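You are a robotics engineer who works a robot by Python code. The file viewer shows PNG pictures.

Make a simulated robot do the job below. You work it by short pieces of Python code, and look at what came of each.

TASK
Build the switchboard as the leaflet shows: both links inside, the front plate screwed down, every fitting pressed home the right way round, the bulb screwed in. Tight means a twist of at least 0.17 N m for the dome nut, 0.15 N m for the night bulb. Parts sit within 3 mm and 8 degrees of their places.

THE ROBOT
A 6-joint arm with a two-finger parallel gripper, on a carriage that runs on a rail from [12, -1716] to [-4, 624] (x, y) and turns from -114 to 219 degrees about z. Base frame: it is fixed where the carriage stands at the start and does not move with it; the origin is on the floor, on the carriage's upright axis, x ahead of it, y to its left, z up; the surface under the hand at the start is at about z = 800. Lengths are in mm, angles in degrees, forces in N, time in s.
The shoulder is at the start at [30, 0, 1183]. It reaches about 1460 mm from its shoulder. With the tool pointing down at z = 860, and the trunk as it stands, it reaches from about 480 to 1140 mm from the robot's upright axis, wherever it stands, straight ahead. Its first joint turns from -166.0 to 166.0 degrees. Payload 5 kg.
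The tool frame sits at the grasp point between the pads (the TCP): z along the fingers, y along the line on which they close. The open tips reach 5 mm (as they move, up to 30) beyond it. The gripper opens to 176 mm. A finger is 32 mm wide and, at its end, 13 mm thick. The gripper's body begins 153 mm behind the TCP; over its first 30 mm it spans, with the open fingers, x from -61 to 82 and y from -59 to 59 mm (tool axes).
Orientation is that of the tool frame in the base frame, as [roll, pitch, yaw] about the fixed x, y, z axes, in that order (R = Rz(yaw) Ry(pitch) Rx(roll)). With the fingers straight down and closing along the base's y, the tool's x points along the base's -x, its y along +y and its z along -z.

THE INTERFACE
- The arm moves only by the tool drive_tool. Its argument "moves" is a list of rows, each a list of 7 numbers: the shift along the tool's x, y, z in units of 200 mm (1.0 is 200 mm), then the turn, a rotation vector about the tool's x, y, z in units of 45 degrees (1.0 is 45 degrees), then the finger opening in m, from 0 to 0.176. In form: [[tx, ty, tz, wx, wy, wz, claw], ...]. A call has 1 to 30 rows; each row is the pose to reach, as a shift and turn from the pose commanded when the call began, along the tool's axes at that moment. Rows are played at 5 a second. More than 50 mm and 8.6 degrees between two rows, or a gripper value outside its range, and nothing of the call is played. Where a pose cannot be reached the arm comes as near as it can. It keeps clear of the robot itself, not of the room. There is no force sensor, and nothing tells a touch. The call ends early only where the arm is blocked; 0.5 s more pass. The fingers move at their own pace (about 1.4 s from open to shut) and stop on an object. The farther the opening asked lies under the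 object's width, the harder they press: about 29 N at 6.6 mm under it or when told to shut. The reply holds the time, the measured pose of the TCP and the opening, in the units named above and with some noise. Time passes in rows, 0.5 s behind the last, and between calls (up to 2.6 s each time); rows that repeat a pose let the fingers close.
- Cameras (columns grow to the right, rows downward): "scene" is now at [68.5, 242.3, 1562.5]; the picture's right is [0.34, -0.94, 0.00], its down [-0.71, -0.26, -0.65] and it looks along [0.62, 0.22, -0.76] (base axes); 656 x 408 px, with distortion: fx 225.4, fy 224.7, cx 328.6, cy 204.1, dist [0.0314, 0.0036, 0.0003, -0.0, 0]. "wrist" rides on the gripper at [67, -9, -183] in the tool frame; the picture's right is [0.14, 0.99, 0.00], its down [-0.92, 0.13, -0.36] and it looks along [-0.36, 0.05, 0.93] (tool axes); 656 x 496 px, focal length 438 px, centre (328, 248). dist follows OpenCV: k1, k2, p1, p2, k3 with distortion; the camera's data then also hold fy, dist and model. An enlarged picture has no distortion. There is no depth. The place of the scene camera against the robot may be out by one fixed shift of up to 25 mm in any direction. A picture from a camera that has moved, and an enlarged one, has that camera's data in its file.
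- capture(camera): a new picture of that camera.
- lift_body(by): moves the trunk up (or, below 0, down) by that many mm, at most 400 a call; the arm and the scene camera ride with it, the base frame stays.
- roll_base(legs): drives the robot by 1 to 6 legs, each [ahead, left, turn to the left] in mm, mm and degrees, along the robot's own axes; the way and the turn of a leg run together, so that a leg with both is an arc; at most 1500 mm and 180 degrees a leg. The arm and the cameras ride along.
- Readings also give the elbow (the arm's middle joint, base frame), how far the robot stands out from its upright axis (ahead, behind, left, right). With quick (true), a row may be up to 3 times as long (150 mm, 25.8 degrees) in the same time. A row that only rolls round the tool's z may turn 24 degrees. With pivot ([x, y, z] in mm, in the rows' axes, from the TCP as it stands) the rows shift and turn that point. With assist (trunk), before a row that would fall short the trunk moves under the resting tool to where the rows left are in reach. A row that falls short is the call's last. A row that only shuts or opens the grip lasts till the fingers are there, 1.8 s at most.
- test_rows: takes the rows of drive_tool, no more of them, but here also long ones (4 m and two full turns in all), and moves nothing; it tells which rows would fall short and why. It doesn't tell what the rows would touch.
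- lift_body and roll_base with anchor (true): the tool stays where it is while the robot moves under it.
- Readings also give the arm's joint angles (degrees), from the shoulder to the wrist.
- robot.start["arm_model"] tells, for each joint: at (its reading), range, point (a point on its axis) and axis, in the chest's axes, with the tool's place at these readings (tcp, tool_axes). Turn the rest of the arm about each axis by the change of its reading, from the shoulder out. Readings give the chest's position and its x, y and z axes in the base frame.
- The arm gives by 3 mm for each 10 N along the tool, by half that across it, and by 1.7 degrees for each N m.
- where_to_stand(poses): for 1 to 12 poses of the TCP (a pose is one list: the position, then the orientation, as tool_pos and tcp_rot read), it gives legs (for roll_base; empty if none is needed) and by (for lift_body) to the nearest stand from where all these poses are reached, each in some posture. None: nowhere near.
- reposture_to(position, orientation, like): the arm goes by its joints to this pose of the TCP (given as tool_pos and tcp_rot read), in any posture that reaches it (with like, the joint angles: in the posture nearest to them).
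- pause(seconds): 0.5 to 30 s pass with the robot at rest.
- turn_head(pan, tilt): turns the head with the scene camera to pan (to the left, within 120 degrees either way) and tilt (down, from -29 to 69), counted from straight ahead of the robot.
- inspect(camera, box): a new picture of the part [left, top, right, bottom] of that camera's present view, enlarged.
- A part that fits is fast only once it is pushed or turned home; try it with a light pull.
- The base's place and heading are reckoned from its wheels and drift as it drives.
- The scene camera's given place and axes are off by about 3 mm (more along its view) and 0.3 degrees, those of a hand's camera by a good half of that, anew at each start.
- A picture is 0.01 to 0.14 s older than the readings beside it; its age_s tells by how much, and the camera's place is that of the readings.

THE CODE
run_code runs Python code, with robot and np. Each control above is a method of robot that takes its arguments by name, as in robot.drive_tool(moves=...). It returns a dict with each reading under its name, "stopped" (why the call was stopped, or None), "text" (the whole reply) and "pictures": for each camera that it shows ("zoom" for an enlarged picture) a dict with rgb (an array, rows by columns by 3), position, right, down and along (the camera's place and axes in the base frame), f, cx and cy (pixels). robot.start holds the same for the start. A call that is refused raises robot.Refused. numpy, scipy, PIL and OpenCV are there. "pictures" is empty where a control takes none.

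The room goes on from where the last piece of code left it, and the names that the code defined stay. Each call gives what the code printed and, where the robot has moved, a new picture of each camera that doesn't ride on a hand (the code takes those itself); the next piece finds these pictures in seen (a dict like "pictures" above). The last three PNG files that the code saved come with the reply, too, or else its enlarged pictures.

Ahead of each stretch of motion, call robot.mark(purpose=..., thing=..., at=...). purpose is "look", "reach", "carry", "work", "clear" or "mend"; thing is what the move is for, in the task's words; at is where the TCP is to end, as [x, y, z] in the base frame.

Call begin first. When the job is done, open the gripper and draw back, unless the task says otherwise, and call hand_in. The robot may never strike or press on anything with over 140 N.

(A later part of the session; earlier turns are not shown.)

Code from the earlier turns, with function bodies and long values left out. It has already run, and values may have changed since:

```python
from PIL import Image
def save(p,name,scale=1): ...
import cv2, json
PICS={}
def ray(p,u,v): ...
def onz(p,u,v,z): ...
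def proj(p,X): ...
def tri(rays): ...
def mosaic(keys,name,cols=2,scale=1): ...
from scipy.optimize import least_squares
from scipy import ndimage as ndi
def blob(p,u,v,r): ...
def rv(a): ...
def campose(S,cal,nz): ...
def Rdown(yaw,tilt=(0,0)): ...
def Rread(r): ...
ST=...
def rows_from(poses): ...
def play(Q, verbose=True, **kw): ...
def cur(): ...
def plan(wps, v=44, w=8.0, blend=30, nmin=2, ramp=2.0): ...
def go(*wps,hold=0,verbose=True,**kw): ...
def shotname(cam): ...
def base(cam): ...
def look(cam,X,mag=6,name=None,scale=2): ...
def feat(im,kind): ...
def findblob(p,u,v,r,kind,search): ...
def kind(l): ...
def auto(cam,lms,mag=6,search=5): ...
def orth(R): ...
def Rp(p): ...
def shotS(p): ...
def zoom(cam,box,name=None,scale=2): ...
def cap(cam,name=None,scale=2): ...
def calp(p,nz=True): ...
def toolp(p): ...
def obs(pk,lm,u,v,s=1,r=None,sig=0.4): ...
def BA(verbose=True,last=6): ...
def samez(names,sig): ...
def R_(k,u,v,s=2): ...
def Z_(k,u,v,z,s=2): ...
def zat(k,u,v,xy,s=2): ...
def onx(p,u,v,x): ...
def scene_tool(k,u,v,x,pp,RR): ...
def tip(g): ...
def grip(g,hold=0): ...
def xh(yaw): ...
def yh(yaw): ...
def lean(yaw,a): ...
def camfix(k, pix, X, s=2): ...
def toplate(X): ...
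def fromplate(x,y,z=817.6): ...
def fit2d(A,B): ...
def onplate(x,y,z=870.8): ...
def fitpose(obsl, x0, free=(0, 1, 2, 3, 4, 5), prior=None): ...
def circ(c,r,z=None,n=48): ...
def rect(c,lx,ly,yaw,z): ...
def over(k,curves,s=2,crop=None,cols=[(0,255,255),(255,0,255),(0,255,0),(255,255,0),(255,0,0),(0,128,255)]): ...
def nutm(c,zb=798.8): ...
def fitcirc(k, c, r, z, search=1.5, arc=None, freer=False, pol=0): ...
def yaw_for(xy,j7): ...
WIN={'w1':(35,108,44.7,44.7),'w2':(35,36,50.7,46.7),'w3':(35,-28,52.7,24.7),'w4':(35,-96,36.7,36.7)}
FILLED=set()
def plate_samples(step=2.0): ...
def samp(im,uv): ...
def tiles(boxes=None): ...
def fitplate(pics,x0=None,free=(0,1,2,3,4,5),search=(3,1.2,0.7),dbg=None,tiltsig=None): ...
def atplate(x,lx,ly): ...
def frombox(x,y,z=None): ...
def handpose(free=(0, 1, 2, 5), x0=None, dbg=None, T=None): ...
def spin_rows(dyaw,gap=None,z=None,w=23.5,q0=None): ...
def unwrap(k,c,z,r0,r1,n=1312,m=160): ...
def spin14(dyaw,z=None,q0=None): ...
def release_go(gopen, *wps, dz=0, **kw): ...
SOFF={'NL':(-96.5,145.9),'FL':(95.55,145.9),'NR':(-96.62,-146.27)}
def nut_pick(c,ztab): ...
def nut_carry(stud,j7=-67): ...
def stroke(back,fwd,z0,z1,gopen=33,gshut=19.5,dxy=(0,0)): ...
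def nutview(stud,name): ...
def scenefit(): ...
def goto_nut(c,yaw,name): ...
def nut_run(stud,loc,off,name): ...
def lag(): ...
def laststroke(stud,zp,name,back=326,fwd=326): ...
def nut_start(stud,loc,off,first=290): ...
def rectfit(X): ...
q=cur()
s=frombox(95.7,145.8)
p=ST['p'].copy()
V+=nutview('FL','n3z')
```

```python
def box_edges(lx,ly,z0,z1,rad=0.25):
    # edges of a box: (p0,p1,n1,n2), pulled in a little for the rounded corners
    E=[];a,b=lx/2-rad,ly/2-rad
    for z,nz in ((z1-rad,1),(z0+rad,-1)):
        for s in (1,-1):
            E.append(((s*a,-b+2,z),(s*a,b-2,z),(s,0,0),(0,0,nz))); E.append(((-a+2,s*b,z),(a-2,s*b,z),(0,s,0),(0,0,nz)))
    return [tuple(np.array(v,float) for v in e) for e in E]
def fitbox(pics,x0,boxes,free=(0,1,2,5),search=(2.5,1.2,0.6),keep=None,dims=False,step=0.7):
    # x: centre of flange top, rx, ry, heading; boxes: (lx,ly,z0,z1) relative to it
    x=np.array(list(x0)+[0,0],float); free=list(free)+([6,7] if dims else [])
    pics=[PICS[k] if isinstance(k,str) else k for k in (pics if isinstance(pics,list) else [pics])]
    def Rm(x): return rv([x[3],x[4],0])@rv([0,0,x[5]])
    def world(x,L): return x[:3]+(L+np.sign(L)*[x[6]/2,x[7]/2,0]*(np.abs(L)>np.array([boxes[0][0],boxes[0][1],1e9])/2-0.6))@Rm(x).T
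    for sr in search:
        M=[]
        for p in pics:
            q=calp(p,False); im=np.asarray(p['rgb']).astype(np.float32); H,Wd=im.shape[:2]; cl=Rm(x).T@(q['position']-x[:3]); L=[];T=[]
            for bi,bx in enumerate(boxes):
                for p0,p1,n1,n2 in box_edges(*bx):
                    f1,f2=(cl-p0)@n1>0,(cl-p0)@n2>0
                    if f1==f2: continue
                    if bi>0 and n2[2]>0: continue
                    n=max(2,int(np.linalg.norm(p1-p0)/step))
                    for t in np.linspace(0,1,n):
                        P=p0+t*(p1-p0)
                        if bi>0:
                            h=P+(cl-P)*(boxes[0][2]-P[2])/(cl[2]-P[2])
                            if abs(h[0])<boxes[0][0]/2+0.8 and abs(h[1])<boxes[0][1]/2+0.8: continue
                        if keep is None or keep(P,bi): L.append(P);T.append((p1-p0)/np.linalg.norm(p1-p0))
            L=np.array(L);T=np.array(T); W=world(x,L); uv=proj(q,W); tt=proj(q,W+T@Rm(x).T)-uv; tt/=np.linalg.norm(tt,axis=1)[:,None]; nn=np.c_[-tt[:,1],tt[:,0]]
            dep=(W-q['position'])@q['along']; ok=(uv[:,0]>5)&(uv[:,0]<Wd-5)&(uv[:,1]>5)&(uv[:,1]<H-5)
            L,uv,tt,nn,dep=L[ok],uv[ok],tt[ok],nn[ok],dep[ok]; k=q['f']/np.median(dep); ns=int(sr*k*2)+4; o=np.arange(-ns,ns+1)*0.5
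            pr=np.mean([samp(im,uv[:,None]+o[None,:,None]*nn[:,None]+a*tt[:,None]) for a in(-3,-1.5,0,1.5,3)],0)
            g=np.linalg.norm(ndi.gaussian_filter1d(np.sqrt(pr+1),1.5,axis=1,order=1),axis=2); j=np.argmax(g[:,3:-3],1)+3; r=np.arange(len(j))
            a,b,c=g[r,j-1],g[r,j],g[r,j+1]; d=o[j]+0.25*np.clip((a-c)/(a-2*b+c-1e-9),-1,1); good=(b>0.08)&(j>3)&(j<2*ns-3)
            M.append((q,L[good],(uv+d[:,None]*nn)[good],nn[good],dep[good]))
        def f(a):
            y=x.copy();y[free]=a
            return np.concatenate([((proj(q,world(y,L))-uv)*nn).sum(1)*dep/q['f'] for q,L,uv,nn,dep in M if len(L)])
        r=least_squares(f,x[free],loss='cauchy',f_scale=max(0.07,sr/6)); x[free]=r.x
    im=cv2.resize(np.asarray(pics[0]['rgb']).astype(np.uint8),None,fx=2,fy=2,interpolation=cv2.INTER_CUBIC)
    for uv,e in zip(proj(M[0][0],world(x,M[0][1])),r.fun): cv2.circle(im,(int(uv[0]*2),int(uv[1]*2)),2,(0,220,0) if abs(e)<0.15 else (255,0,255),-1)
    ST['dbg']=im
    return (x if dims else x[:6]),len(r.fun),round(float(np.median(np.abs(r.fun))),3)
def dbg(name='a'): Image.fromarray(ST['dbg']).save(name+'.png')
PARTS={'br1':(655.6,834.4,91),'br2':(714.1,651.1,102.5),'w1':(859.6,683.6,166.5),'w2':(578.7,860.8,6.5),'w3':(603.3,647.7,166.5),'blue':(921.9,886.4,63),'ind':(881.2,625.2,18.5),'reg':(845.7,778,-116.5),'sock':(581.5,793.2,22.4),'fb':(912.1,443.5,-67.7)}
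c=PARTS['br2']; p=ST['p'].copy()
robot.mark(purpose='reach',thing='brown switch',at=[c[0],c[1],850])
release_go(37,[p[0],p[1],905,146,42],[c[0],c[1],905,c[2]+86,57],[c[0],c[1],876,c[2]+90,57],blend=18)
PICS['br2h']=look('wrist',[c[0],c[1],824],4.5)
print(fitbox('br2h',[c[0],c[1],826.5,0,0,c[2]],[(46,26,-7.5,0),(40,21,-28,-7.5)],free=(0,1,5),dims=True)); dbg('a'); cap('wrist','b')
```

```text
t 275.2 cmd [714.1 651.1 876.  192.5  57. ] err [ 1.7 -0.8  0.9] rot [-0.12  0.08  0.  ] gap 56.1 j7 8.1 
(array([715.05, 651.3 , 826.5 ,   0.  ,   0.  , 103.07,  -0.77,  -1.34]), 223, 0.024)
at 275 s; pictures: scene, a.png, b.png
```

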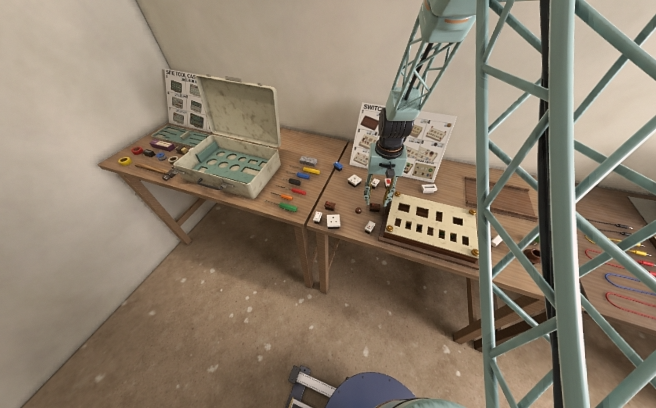

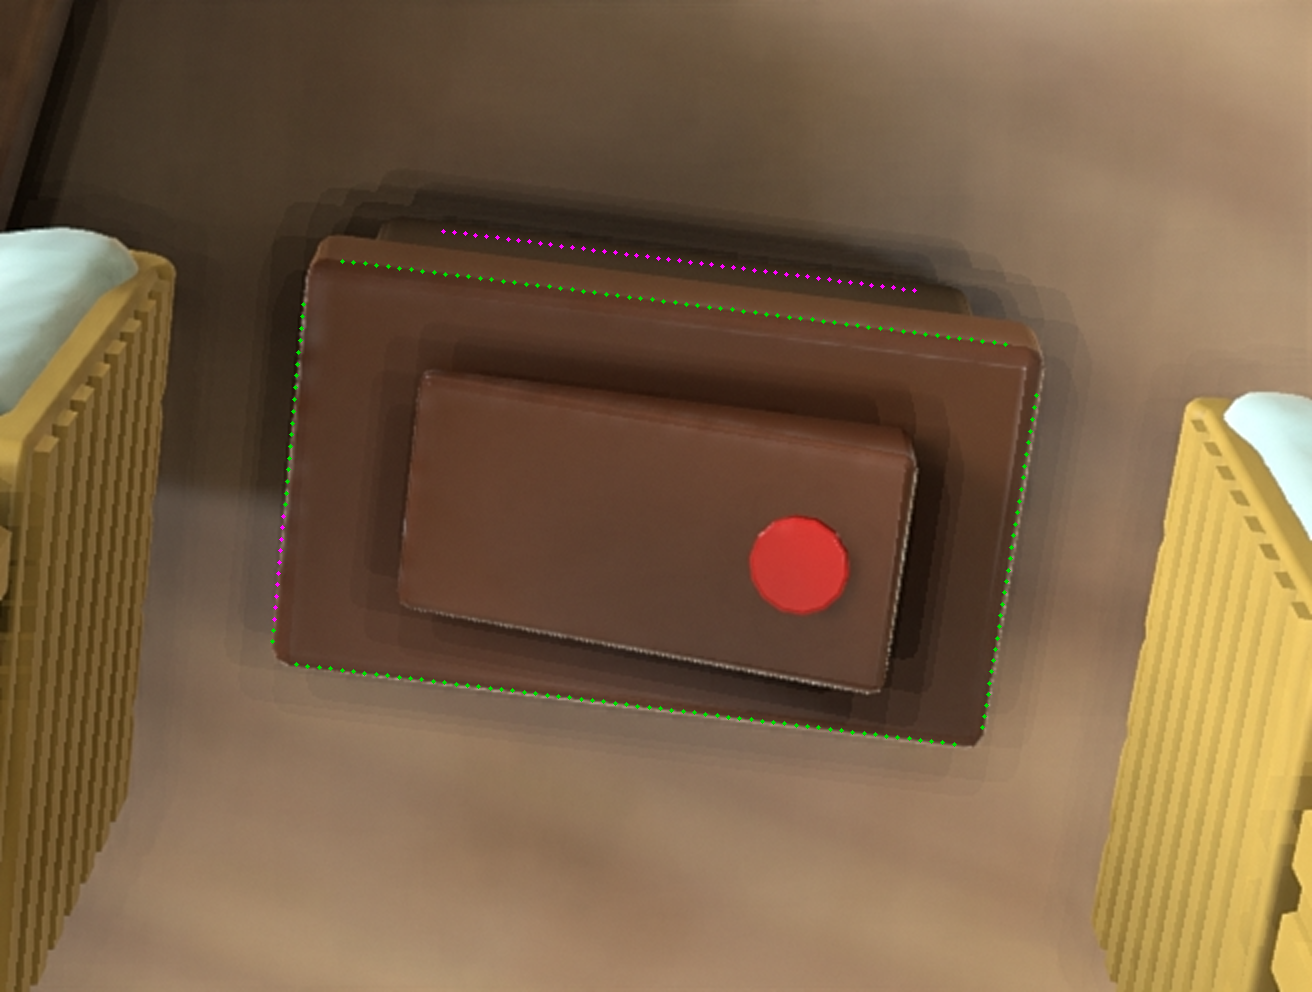

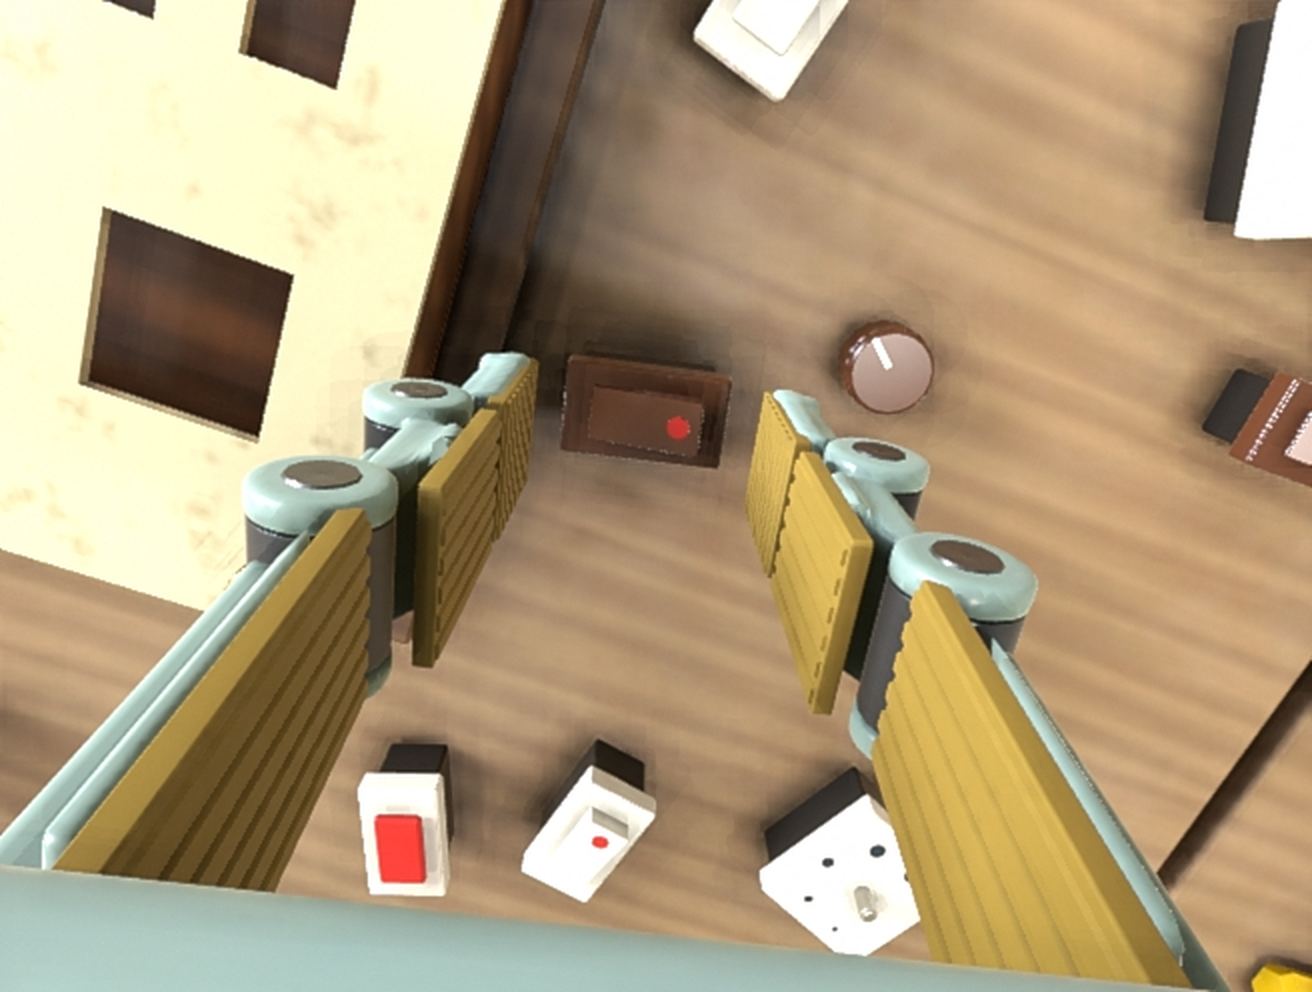

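```python
import inspect as _i
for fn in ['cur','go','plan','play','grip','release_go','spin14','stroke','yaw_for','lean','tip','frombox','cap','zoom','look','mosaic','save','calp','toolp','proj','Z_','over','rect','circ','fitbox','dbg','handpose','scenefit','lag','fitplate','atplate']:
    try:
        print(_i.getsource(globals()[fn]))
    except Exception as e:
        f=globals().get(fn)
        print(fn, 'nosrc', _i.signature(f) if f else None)
print(ST)
```

```text
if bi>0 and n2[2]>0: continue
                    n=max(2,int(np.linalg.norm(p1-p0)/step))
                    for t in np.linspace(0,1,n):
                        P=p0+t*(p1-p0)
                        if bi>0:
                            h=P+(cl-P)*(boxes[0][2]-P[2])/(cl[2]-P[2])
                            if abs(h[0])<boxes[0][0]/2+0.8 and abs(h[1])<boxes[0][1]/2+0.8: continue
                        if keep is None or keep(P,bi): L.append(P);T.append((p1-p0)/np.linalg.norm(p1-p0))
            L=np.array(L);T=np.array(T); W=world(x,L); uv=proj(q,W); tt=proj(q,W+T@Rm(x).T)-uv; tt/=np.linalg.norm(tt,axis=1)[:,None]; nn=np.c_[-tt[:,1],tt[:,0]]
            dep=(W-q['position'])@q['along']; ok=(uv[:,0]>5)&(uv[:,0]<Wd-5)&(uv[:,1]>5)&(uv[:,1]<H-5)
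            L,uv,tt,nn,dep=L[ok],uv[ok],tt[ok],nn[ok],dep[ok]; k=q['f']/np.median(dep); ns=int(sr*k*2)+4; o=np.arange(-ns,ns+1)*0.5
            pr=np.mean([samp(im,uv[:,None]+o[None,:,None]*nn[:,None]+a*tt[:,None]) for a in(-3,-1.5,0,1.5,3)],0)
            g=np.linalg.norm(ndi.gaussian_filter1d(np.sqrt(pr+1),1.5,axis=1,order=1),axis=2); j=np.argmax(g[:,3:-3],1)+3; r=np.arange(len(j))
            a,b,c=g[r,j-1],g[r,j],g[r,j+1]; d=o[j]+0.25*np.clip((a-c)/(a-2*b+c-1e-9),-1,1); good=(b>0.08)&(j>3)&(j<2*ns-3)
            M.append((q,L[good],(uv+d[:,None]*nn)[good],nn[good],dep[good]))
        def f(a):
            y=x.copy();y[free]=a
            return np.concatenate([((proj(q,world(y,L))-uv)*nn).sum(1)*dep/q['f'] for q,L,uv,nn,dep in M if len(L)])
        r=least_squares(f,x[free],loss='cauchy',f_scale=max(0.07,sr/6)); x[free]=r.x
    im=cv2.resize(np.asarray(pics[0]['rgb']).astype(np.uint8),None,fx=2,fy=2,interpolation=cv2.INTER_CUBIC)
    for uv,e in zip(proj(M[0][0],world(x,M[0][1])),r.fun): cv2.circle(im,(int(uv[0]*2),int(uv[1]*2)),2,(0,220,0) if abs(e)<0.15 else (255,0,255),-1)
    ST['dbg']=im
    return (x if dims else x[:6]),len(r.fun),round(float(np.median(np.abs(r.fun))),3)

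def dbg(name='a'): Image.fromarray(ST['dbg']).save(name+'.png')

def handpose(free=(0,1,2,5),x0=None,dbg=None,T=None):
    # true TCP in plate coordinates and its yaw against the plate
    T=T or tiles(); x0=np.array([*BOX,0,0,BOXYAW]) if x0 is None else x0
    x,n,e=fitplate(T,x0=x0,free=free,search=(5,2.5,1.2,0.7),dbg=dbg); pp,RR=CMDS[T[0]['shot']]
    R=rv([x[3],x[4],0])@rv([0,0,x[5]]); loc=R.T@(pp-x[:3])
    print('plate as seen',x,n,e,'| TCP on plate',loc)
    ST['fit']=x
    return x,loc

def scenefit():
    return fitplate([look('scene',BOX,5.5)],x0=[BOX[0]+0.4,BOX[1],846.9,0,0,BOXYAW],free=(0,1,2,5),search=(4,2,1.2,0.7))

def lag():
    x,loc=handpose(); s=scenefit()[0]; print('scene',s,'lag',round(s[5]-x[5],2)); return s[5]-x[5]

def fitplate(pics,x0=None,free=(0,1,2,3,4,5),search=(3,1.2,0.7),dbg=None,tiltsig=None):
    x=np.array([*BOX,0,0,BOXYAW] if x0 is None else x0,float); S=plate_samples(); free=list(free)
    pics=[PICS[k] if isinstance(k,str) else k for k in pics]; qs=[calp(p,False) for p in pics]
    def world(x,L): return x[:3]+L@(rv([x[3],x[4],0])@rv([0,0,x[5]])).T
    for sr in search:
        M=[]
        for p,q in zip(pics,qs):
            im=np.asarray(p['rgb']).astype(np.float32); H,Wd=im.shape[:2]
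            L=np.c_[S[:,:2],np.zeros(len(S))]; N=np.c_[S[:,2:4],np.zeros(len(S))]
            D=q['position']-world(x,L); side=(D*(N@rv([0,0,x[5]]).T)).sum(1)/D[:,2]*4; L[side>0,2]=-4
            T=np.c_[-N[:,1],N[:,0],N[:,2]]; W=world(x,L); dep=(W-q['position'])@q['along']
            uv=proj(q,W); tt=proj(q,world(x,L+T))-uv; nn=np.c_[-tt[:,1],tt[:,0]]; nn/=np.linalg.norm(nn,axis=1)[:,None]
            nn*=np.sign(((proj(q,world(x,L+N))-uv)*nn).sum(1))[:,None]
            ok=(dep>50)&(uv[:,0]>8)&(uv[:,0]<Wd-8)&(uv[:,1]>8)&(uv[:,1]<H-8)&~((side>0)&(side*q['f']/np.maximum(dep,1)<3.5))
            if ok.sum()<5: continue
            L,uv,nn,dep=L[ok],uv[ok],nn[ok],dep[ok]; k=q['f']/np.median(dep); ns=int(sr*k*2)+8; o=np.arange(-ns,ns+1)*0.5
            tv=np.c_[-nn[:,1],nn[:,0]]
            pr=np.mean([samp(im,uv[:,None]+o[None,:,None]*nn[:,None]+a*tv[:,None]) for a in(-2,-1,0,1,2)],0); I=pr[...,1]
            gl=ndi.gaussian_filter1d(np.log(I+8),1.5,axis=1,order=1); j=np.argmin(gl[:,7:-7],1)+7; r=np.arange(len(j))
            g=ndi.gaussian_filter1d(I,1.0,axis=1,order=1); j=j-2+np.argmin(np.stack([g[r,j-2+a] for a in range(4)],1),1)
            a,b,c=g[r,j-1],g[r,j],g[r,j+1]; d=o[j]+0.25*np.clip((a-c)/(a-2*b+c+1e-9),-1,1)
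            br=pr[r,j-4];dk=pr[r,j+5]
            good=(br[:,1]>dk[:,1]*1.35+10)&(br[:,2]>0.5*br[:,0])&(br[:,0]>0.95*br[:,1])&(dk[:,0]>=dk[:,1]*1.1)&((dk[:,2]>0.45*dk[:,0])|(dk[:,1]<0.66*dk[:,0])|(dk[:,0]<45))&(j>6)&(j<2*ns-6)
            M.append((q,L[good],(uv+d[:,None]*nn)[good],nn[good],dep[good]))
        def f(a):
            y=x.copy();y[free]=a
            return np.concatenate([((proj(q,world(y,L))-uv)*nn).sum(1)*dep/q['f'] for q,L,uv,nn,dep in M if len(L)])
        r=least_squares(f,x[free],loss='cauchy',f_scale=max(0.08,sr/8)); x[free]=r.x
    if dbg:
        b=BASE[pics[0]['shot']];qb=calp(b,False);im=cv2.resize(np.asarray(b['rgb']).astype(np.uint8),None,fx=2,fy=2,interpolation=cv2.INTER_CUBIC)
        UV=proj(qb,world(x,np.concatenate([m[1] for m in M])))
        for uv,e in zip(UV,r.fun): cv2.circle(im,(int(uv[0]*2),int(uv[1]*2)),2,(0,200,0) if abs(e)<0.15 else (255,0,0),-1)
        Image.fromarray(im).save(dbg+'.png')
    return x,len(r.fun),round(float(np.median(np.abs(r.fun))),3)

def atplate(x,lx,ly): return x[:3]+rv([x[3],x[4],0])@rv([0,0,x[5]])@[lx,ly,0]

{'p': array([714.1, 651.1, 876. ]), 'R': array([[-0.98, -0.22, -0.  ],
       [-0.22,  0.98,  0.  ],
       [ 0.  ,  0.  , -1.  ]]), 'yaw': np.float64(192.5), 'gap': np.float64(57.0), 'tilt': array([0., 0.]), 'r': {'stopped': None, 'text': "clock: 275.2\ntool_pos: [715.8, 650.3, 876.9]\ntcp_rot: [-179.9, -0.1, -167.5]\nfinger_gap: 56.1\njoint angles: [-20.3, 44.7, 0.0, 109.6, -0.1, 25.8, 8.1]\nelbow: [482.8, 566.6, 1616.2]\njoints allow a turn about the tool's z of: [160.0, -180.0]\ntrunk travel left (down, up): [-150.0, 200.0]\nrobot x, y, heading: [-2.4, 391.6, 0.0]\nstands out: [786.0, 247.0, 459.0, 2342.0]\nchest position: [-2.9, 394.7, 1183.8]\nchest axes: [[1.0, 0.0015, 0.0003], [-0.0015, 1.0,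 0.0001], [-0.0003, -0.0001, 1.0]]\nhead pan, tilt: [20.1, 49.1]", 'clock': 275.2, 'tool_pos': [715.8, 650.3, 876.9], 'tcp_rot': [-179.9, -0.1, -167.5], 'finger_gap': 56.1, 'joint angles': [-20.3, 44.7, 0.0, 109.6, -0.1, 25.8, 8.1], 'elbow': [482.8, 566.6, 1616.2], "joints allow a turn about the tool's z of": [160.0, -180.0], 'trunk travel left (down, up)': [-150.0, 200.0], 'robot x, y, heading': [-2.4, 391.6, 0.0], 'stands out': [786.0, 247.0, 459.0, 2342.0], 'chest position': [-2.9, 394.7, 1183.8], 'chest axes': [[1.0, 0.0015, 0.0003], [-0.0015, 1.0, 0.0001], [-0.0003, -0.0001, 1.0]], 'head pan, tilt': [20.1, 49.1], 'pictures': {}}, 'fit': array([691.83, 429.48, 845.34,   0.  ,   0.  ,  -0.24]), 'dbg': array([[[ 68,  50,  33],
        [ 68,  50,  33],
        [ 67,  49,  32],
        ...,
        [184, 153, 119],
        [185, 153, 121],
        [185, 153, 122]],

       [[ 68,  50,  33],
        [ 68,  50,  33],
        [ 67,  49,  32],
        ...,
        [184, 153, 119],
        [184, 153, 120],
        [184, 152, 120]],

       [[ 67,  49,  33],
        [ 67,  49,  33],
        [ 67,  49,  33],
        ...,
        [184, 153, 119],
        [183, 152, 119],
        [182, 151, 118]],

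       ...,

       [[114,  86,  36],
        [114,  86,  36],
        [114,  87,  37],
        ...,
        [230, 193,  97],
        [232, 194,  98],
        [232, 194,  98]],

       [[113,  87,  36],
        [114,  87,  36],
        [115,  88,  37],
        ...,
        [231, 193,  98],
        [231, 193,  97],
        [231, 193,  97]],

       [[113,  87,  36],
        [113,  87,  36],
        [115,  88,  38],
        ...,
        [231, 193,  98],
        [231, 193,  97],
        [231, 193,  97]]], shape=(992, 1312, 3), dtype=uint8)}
at 275 s; pictures: none, as the robot has not moved
```

```python
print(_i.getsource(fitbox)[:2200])
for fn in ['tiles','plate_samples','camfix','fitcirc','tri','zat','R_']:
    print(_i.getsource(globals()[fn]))
print(PARTS, WIN, FILLED)
p=cap('wrist','w_now'); s=cap('scene','s_now')
save(p,'a'); save(s,'b')
```

```text
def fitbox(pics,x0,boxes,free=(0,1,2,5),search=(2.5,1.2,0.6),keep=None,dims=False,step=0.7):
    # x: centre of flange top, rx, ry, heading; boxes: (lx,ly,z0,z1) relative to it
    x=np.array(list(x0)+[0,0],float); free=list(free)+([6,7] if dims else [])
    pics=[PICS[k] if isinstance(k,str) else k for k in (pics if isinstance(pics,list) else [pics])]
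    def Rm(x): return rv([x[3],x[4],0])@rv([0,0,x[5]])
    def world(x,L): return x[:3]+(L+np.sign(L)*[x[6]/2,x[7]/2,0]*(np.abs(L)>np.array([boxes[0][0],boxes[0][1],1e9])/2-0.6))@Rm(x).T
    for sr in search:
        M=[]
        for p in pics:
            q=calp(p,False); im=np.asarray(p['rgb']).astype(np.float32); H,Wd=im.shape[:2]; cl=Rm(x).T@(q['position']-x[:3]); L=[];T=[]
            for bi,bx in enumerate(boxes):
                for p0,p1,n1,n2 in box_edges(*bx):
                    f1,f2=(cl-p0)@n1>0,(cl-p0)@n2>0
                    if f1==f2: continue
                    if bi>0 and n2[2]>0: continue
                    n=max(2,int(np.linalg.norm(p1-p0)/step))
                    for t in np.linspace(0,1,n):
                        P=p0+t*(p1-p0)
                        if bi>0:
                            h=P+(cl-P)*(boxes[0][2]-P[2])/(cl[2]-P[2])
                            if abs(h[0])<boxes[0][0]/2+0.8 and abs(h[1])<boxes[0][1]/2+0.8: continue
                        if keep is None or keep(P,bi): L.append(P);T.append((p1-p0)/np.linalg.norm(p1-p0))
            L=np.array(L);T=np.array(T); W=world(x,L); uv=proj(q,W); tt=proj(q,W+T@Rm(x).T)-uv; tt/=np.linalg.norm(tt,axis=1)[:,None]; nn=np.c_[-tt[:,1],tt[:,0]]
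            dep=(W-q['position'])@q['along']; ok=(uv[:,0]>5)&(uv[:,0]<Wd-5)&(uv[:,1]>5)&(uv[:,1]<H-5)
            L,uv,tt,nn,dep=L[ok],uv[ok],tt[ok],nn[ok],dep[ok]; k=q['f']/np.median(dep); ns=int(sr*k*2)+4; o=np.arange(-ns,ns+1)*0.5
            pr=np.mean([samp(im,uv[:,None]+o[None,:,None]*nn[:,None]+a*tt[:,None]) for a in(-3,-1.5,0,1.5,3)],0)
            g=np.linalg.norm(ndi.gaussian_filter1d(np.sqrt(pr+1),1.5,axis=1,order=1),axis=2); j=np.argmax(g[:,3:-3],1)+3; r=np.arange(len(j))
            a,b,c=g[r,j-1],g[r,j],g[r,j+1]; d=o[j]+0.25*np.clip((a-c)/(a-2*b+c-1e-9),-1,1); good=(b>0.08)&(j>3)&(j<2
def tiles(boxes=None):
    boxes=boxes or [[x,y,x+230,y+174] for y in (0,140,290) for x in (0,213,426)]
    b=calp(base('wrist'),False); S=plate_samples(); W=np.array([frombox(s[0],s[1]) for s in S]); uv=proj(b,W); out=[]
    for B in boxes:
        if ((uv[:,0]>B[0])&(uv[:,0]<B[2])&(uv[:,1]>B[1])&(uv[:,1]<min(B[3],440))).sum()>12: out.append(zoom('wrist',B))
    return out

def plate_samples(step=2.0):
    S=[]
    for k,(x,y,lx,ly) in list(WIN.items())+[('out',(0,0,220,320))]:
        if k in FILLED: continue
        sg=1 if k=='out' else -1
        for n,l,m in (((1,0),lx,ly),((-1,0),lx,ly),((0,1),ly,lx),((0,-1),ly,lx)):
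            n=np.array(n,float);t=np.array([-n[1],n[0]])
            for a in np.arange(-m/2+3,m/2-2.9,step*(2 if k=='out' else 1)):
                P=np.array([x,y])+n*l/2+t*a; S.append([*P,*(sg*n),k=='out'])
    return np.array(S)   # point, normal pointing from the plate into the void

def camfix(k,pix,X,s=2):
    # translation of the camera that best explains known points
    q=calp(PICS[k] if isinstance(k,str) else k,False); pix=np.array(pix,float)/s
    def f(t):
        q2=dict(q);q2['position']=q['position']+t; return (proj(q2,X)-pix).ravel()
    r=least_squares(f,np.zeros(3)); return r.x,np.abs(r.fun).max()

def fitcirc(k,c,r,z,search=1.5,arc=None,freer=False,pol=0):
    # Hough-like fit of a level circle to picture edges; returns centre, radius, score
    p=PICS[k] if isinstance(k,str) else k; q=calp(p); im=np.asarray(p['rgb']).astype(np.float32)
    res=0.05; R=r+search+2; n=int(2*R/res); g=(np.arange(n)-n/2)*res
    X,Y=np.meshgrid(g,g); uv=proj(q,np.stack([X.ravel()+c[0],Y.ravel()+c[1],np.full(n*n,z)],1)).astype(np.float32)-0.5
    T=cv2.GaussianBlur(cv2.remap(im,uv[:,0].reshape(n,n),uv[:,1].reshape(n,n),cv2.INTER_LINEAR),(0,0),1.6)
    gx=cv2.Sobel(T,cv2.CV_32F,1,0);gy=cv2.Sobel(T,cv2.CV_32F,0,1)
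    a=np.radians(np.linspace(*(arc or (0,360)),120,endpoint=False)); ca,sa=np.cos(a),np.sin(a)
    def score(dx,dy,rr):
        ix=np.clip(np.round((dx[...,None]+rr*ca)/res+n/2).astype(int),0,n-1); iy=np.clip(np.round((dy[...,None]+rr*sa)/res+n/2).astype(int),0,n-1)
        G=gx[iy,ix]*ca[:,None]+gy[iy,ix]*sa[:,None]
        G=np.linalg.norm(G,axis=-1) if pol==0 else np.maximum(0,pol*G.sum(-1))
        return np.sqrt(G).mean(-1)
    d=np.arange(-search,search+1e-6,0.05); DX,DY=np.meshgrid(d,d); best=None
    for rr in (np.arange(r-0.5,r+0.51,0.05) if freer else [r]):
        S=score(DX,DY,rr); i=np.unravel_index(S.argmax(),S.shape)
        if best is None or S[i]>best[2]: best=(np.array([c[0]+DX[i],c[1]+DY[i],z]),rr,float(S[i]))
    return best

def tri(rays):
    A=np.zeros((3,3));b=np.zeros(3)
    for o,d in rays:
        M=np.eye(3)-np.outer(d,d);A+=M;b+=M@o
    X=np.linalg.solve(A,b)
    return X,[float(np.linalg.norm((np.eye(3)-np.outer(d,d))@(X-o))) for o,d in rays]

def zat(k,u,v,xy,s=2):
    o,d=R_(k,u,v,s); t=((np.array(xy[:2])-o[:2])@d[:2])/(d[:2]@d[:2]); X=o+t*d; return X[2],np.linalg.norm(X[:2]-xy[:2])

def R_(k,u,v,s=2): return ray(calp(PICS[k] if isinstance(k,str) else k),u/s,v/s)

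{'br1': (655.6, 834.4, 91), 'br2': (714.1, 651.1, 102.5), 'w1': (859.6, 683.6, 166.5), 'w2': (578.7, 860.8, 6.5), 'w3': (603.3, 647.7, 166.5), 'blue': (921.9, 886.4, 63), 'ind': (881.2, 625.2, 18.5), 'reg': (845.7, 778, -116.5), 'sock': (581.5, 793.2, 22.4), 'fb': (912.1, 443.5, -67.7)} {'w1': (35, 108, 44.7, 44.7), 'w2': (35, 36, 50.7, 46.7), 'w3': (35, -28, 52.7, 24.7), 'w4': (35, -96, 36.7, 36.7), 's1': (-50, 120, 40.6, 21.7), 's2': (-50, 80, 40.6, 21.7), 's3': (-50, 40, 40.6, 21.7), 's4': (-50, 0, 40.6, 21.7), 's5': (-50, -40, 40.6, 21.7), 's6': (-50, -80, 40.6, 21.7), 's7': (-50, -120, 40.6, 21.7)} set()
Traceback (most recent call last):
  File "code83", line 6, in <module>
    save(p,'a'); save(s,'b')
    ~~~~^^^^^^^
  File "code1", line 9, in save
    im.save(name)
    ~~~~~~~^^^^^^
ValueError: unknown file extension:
at 275 s; pictures: w_now.png, s_now.png
```

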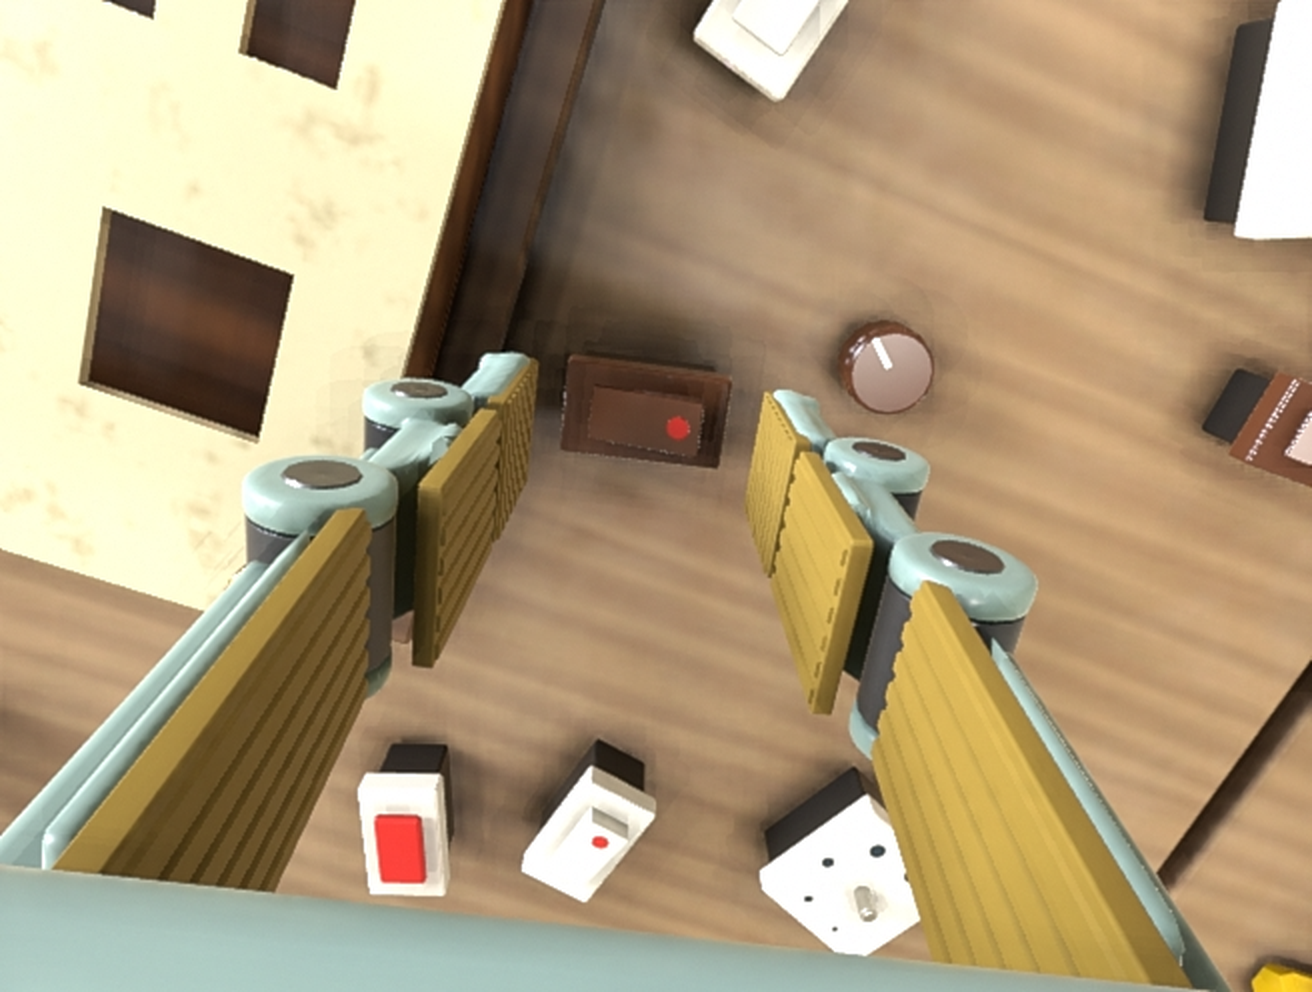

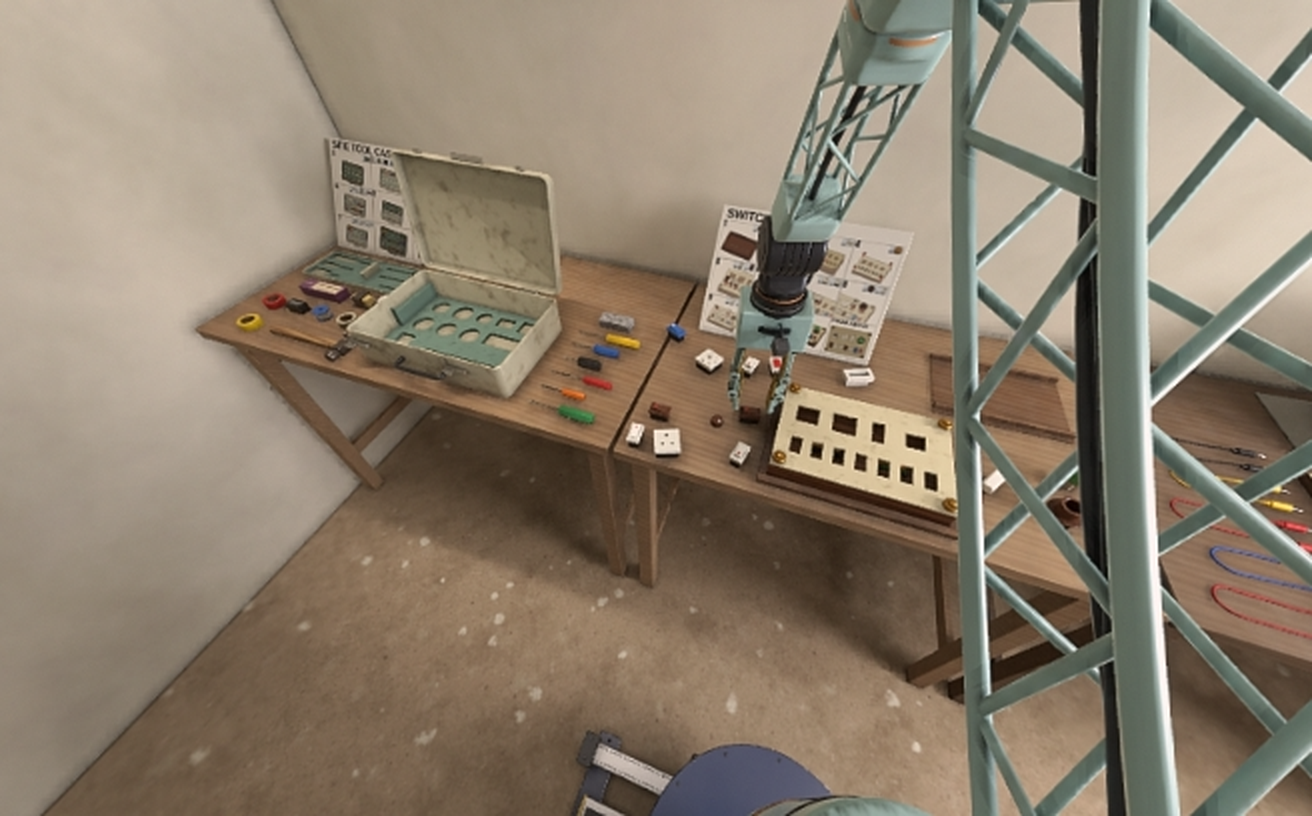

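```python
look('wrist',[672,708,812],6,'Wknob'); look('wrist',[881,625,822],6,'Wind'); look('wrist',[859.6,683.6,822],6,'Ww1'); look('wrist',[845.7,778,826],5,'Wreg'); look('wrist',[714,651,826],6,'br2h')
mosaic(['Wknob','Wind','Ww1','Wreg'],'a')
save(PICS['br2h'],'b.png',2)
print([k for k in PICS])
```

```text
['a', 'b', 'c', 's0', 'w0', 'S0a', 'S0b', 'S0c', 'S0d', 'W0_0', 'W0_1', 'W0_2', 'W0_3', 'W0_4', 'W0_5', 'W0_6', 'W0_7', 'S1a', 'S1b', 'S1c', 'S1d', 'W1_0', 'W1_1', 'W1_2', 'W1_3', 'W1_4', 'W1_5', 'W1_6', 'W1_7', 'w1', 'W2a', 'S2a', 'W2b', 'W2c', 'W2d', 'W2e', 'S2b', 'S2c', 'W4a', 'S4a', 'W4b', 'W4c', 'W4d', 'W4e', 'W4f', 'S4b', 'W5a', 'W6a', 'S6a', 'W7a', 'S7a', 'W8a', 'S8a', 'W9a', 'S9a', 'W11a', 'W12a', 'S12a', 'W12b', 'W13a', 'W13b', 'W14a', 'W15a', 'S15a', 'S15b', 'W17a', 'S17a', 'W17b', 'W17c', 'W17d', 'W17e', 'W17f', 'W19a', 'S20a', 'W20b', 'W20c', 'W20d', 'W20e', 'W20f', 'S20b', 'S20c', 'S20d', 'S20e', 'S22a', 'S22n0', 'S22n1', 'S22n2', 'S22n3', 'N0h', 'W24s', 'W24t', 'W24n', 'W24f', 'W24h', 'N0g', 'S27a', 'N0c', 'S28a', 'S30a', 'N0d', 'N0e', 'N0f', 'N1h', 'W35s', 'W35h', 'W35f', 'S35a', 'S35b', 'S35c', 'S35d', 'N1c', 'n2aw', 'n2as', 'n2bw', 'n2bs', 'n2cw', 'n2cs', 'n2d0w', 'n2d0s', 'n2d1w', 'n2d1s', 'n2d2w', 'n2d2s', 'N2h', 'W50h', 'N2c', 'n3aw', 'n3as', 'n3bw', 'n3bs', 'n3cw', 'n3cs', 'n3dw', 'n3ds', 'n3e0w', 'n3e0s', 'n3e1w', 'n3e1s', 'n3fw', 'n3fs', 'n3gw', 'n3gs', 'N3h', 'W62b', 'W62f', 'N3c', 'n4aw', 'n4as', 'n4bw', 'n4bs', 'n4cw', 'n4cs', 'n4dw', 'n4ds', 'n4ew', 'n4es', 'S70br1', 'S70br2', 'S70w1', 'S70w2', 'S70w3', 'S70blue', 'S70ind', 'S70reg', 'S70sock', 'S70knob', 'S70fb', 'n1xw', 'n1xs', 'n1yw', 'n1ys', 'n3xw', 'n3xs', 'n3yw', 'n3ys', 'n3zw', 'n3zs', 'br2h', 'w_now', 's_now', 'Wknob', 'Wind', 'Ww1', 'Wreg']
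at 275 s; pictures: br2h.png, a.png, b.png
```

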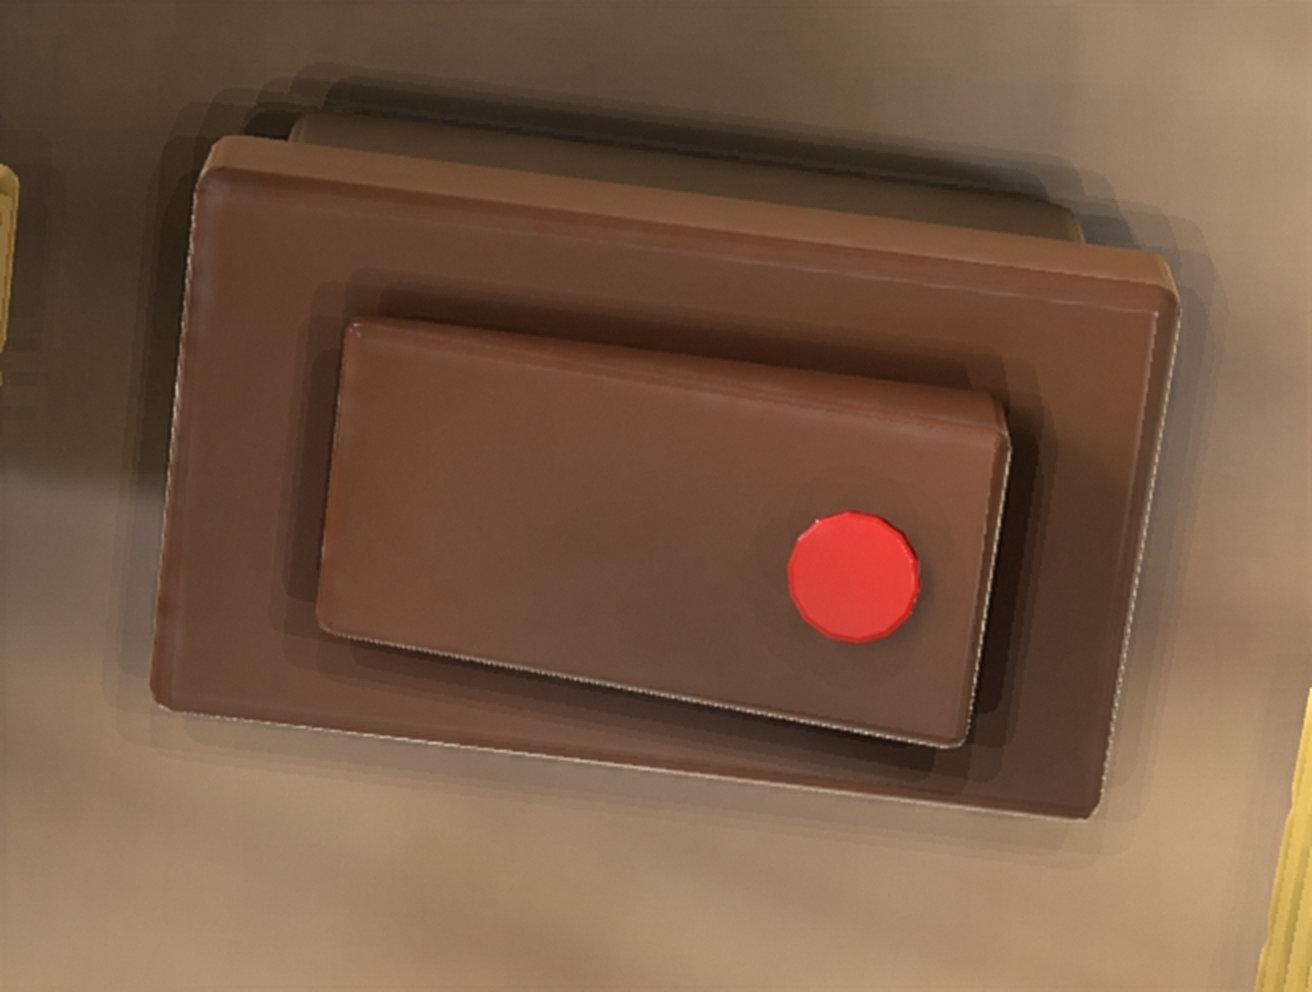

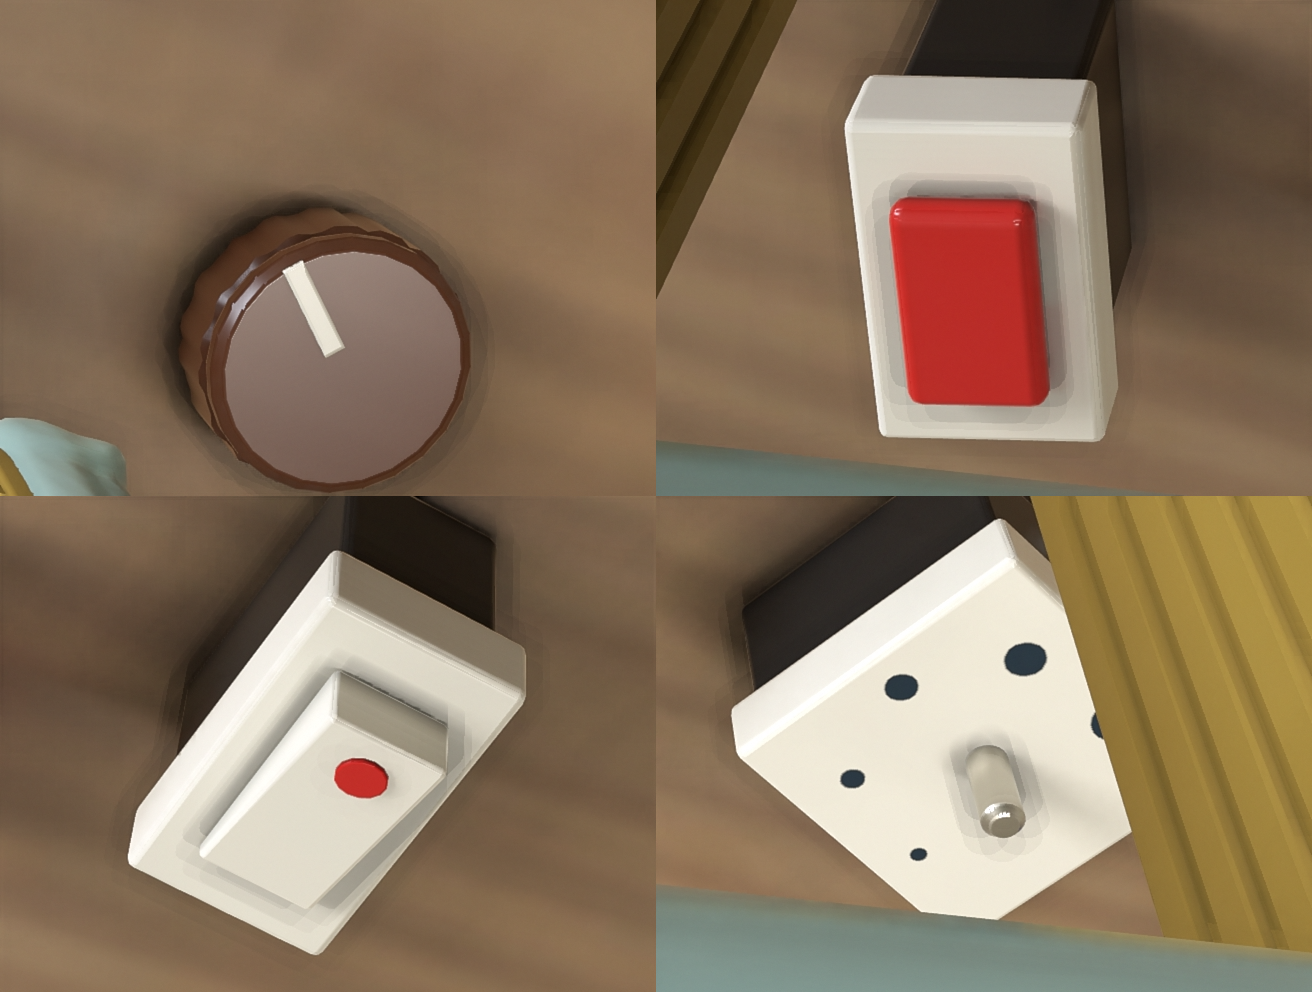

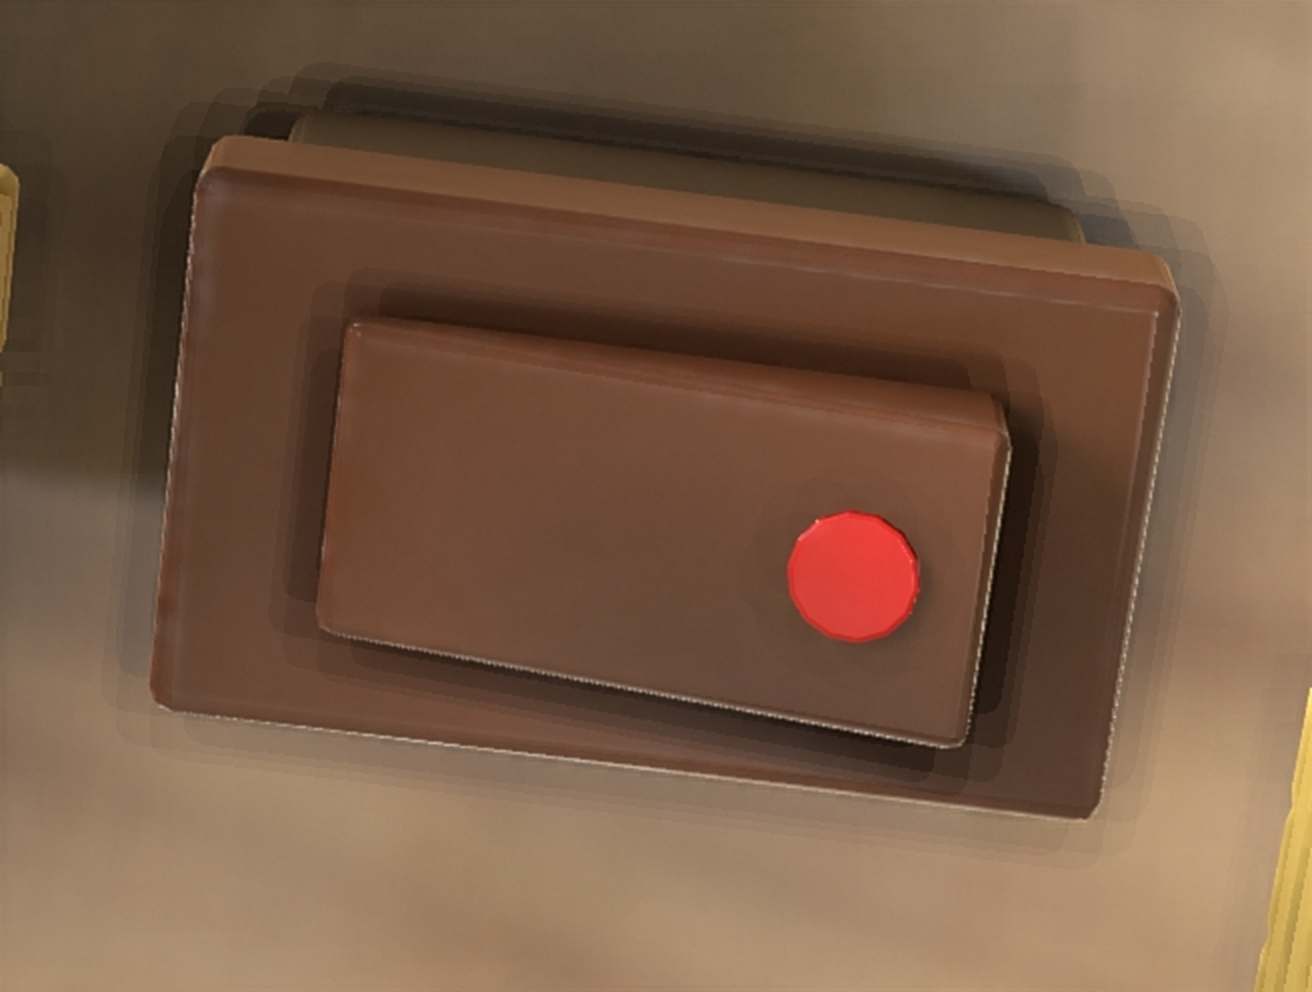

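```python
x,loc=handpose()
look('wrist',[876,625,815],4.5,'Wind2'); look('wrist',[856,683.6,815],4.5,'Ww12')
def sw_boxes(fl=7.5,L=45.5,Wd=26): return [(L,Wd,-fl,0),(40,21,-fl-20,-fl)]
for k,n in (('Wind2','ind'),('Ww12','w1')):
    P=PARTS[n]
    for fl in (6,7,7.5,8,9):
        r=fitbox([k],[P[0],P[1],798.6+20+fl,0,0,P[2]],sw_boxes(fl),free=(0,1,2,5),dims=True,search=(2.5,1.2,0.6))
        print(n,fl,r)
    r=fitbox([k],[P[0],P[1],826.6,0,0,P[2]],sw_boxes(8),free=(0,1,2,5),dims=True); dbg('a' if n=='ind' else 'b')
```

```text
plate as seen [692.45 429.64 847.14   0.     0.     0.06] 153 0.018 | TCP on plate [ 21.9  221.44  28.86]
ind 6 (array([891.73, 624.59, 813.65,   0.  ,   0.  ,  18.65,  -0.7 ,   2.54]), 202, 0.01)
ind 7 (array([879.86, 625.85, 828.79,   0.  ,   0.  ,  18.65,   0.59,   0.43]), 249, 0.017)
ind 7.5 (array([881.07, 625.83, 827.79,   0.  ,   0.  ,  18.66,   0.4 ,   0.42]), 249, 0.019)
ind 8 (array([882.27, 625.8 , 826.79,   0.  ,   0.  ,  18.66,   0.22,   0.4 ]), 249, 0.021)
ind 9 (array([884.62, 625.76, 824.83,   0.  ,   0.  ,  18.65,  -0.16,   0.36]), 249, 0.023)
w1 6 (array([856.97, 683.05, 829.89,   0.  ,   0.  , 167.46,   0.95,   0.77]), 249, 0.017)
w1 7 (array([859.17, 683.59, 827.86,   0.  ,   0.  , 167.45,   0.68,   0.67]), 248, 0.016)
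w1 7.5 (array([860.28, 683.87, 826.82,   0.  ,   0.  , 167.45,   0.55,   0.63]), 249, 0.016)
w1 8 (array([861.38, 684.14, 825.8 ,   0.  ,   0.  , 167.45,   0.41,   0.58]), 248, 0.016)
w1 9 (array([863.59, 684.69, 823.76,   0.  ,   0.  , 167.45,   0.15,   0.48]), 249, 0.017)
at 275 s; pictures: Ww12.png, a.png, b.png
```

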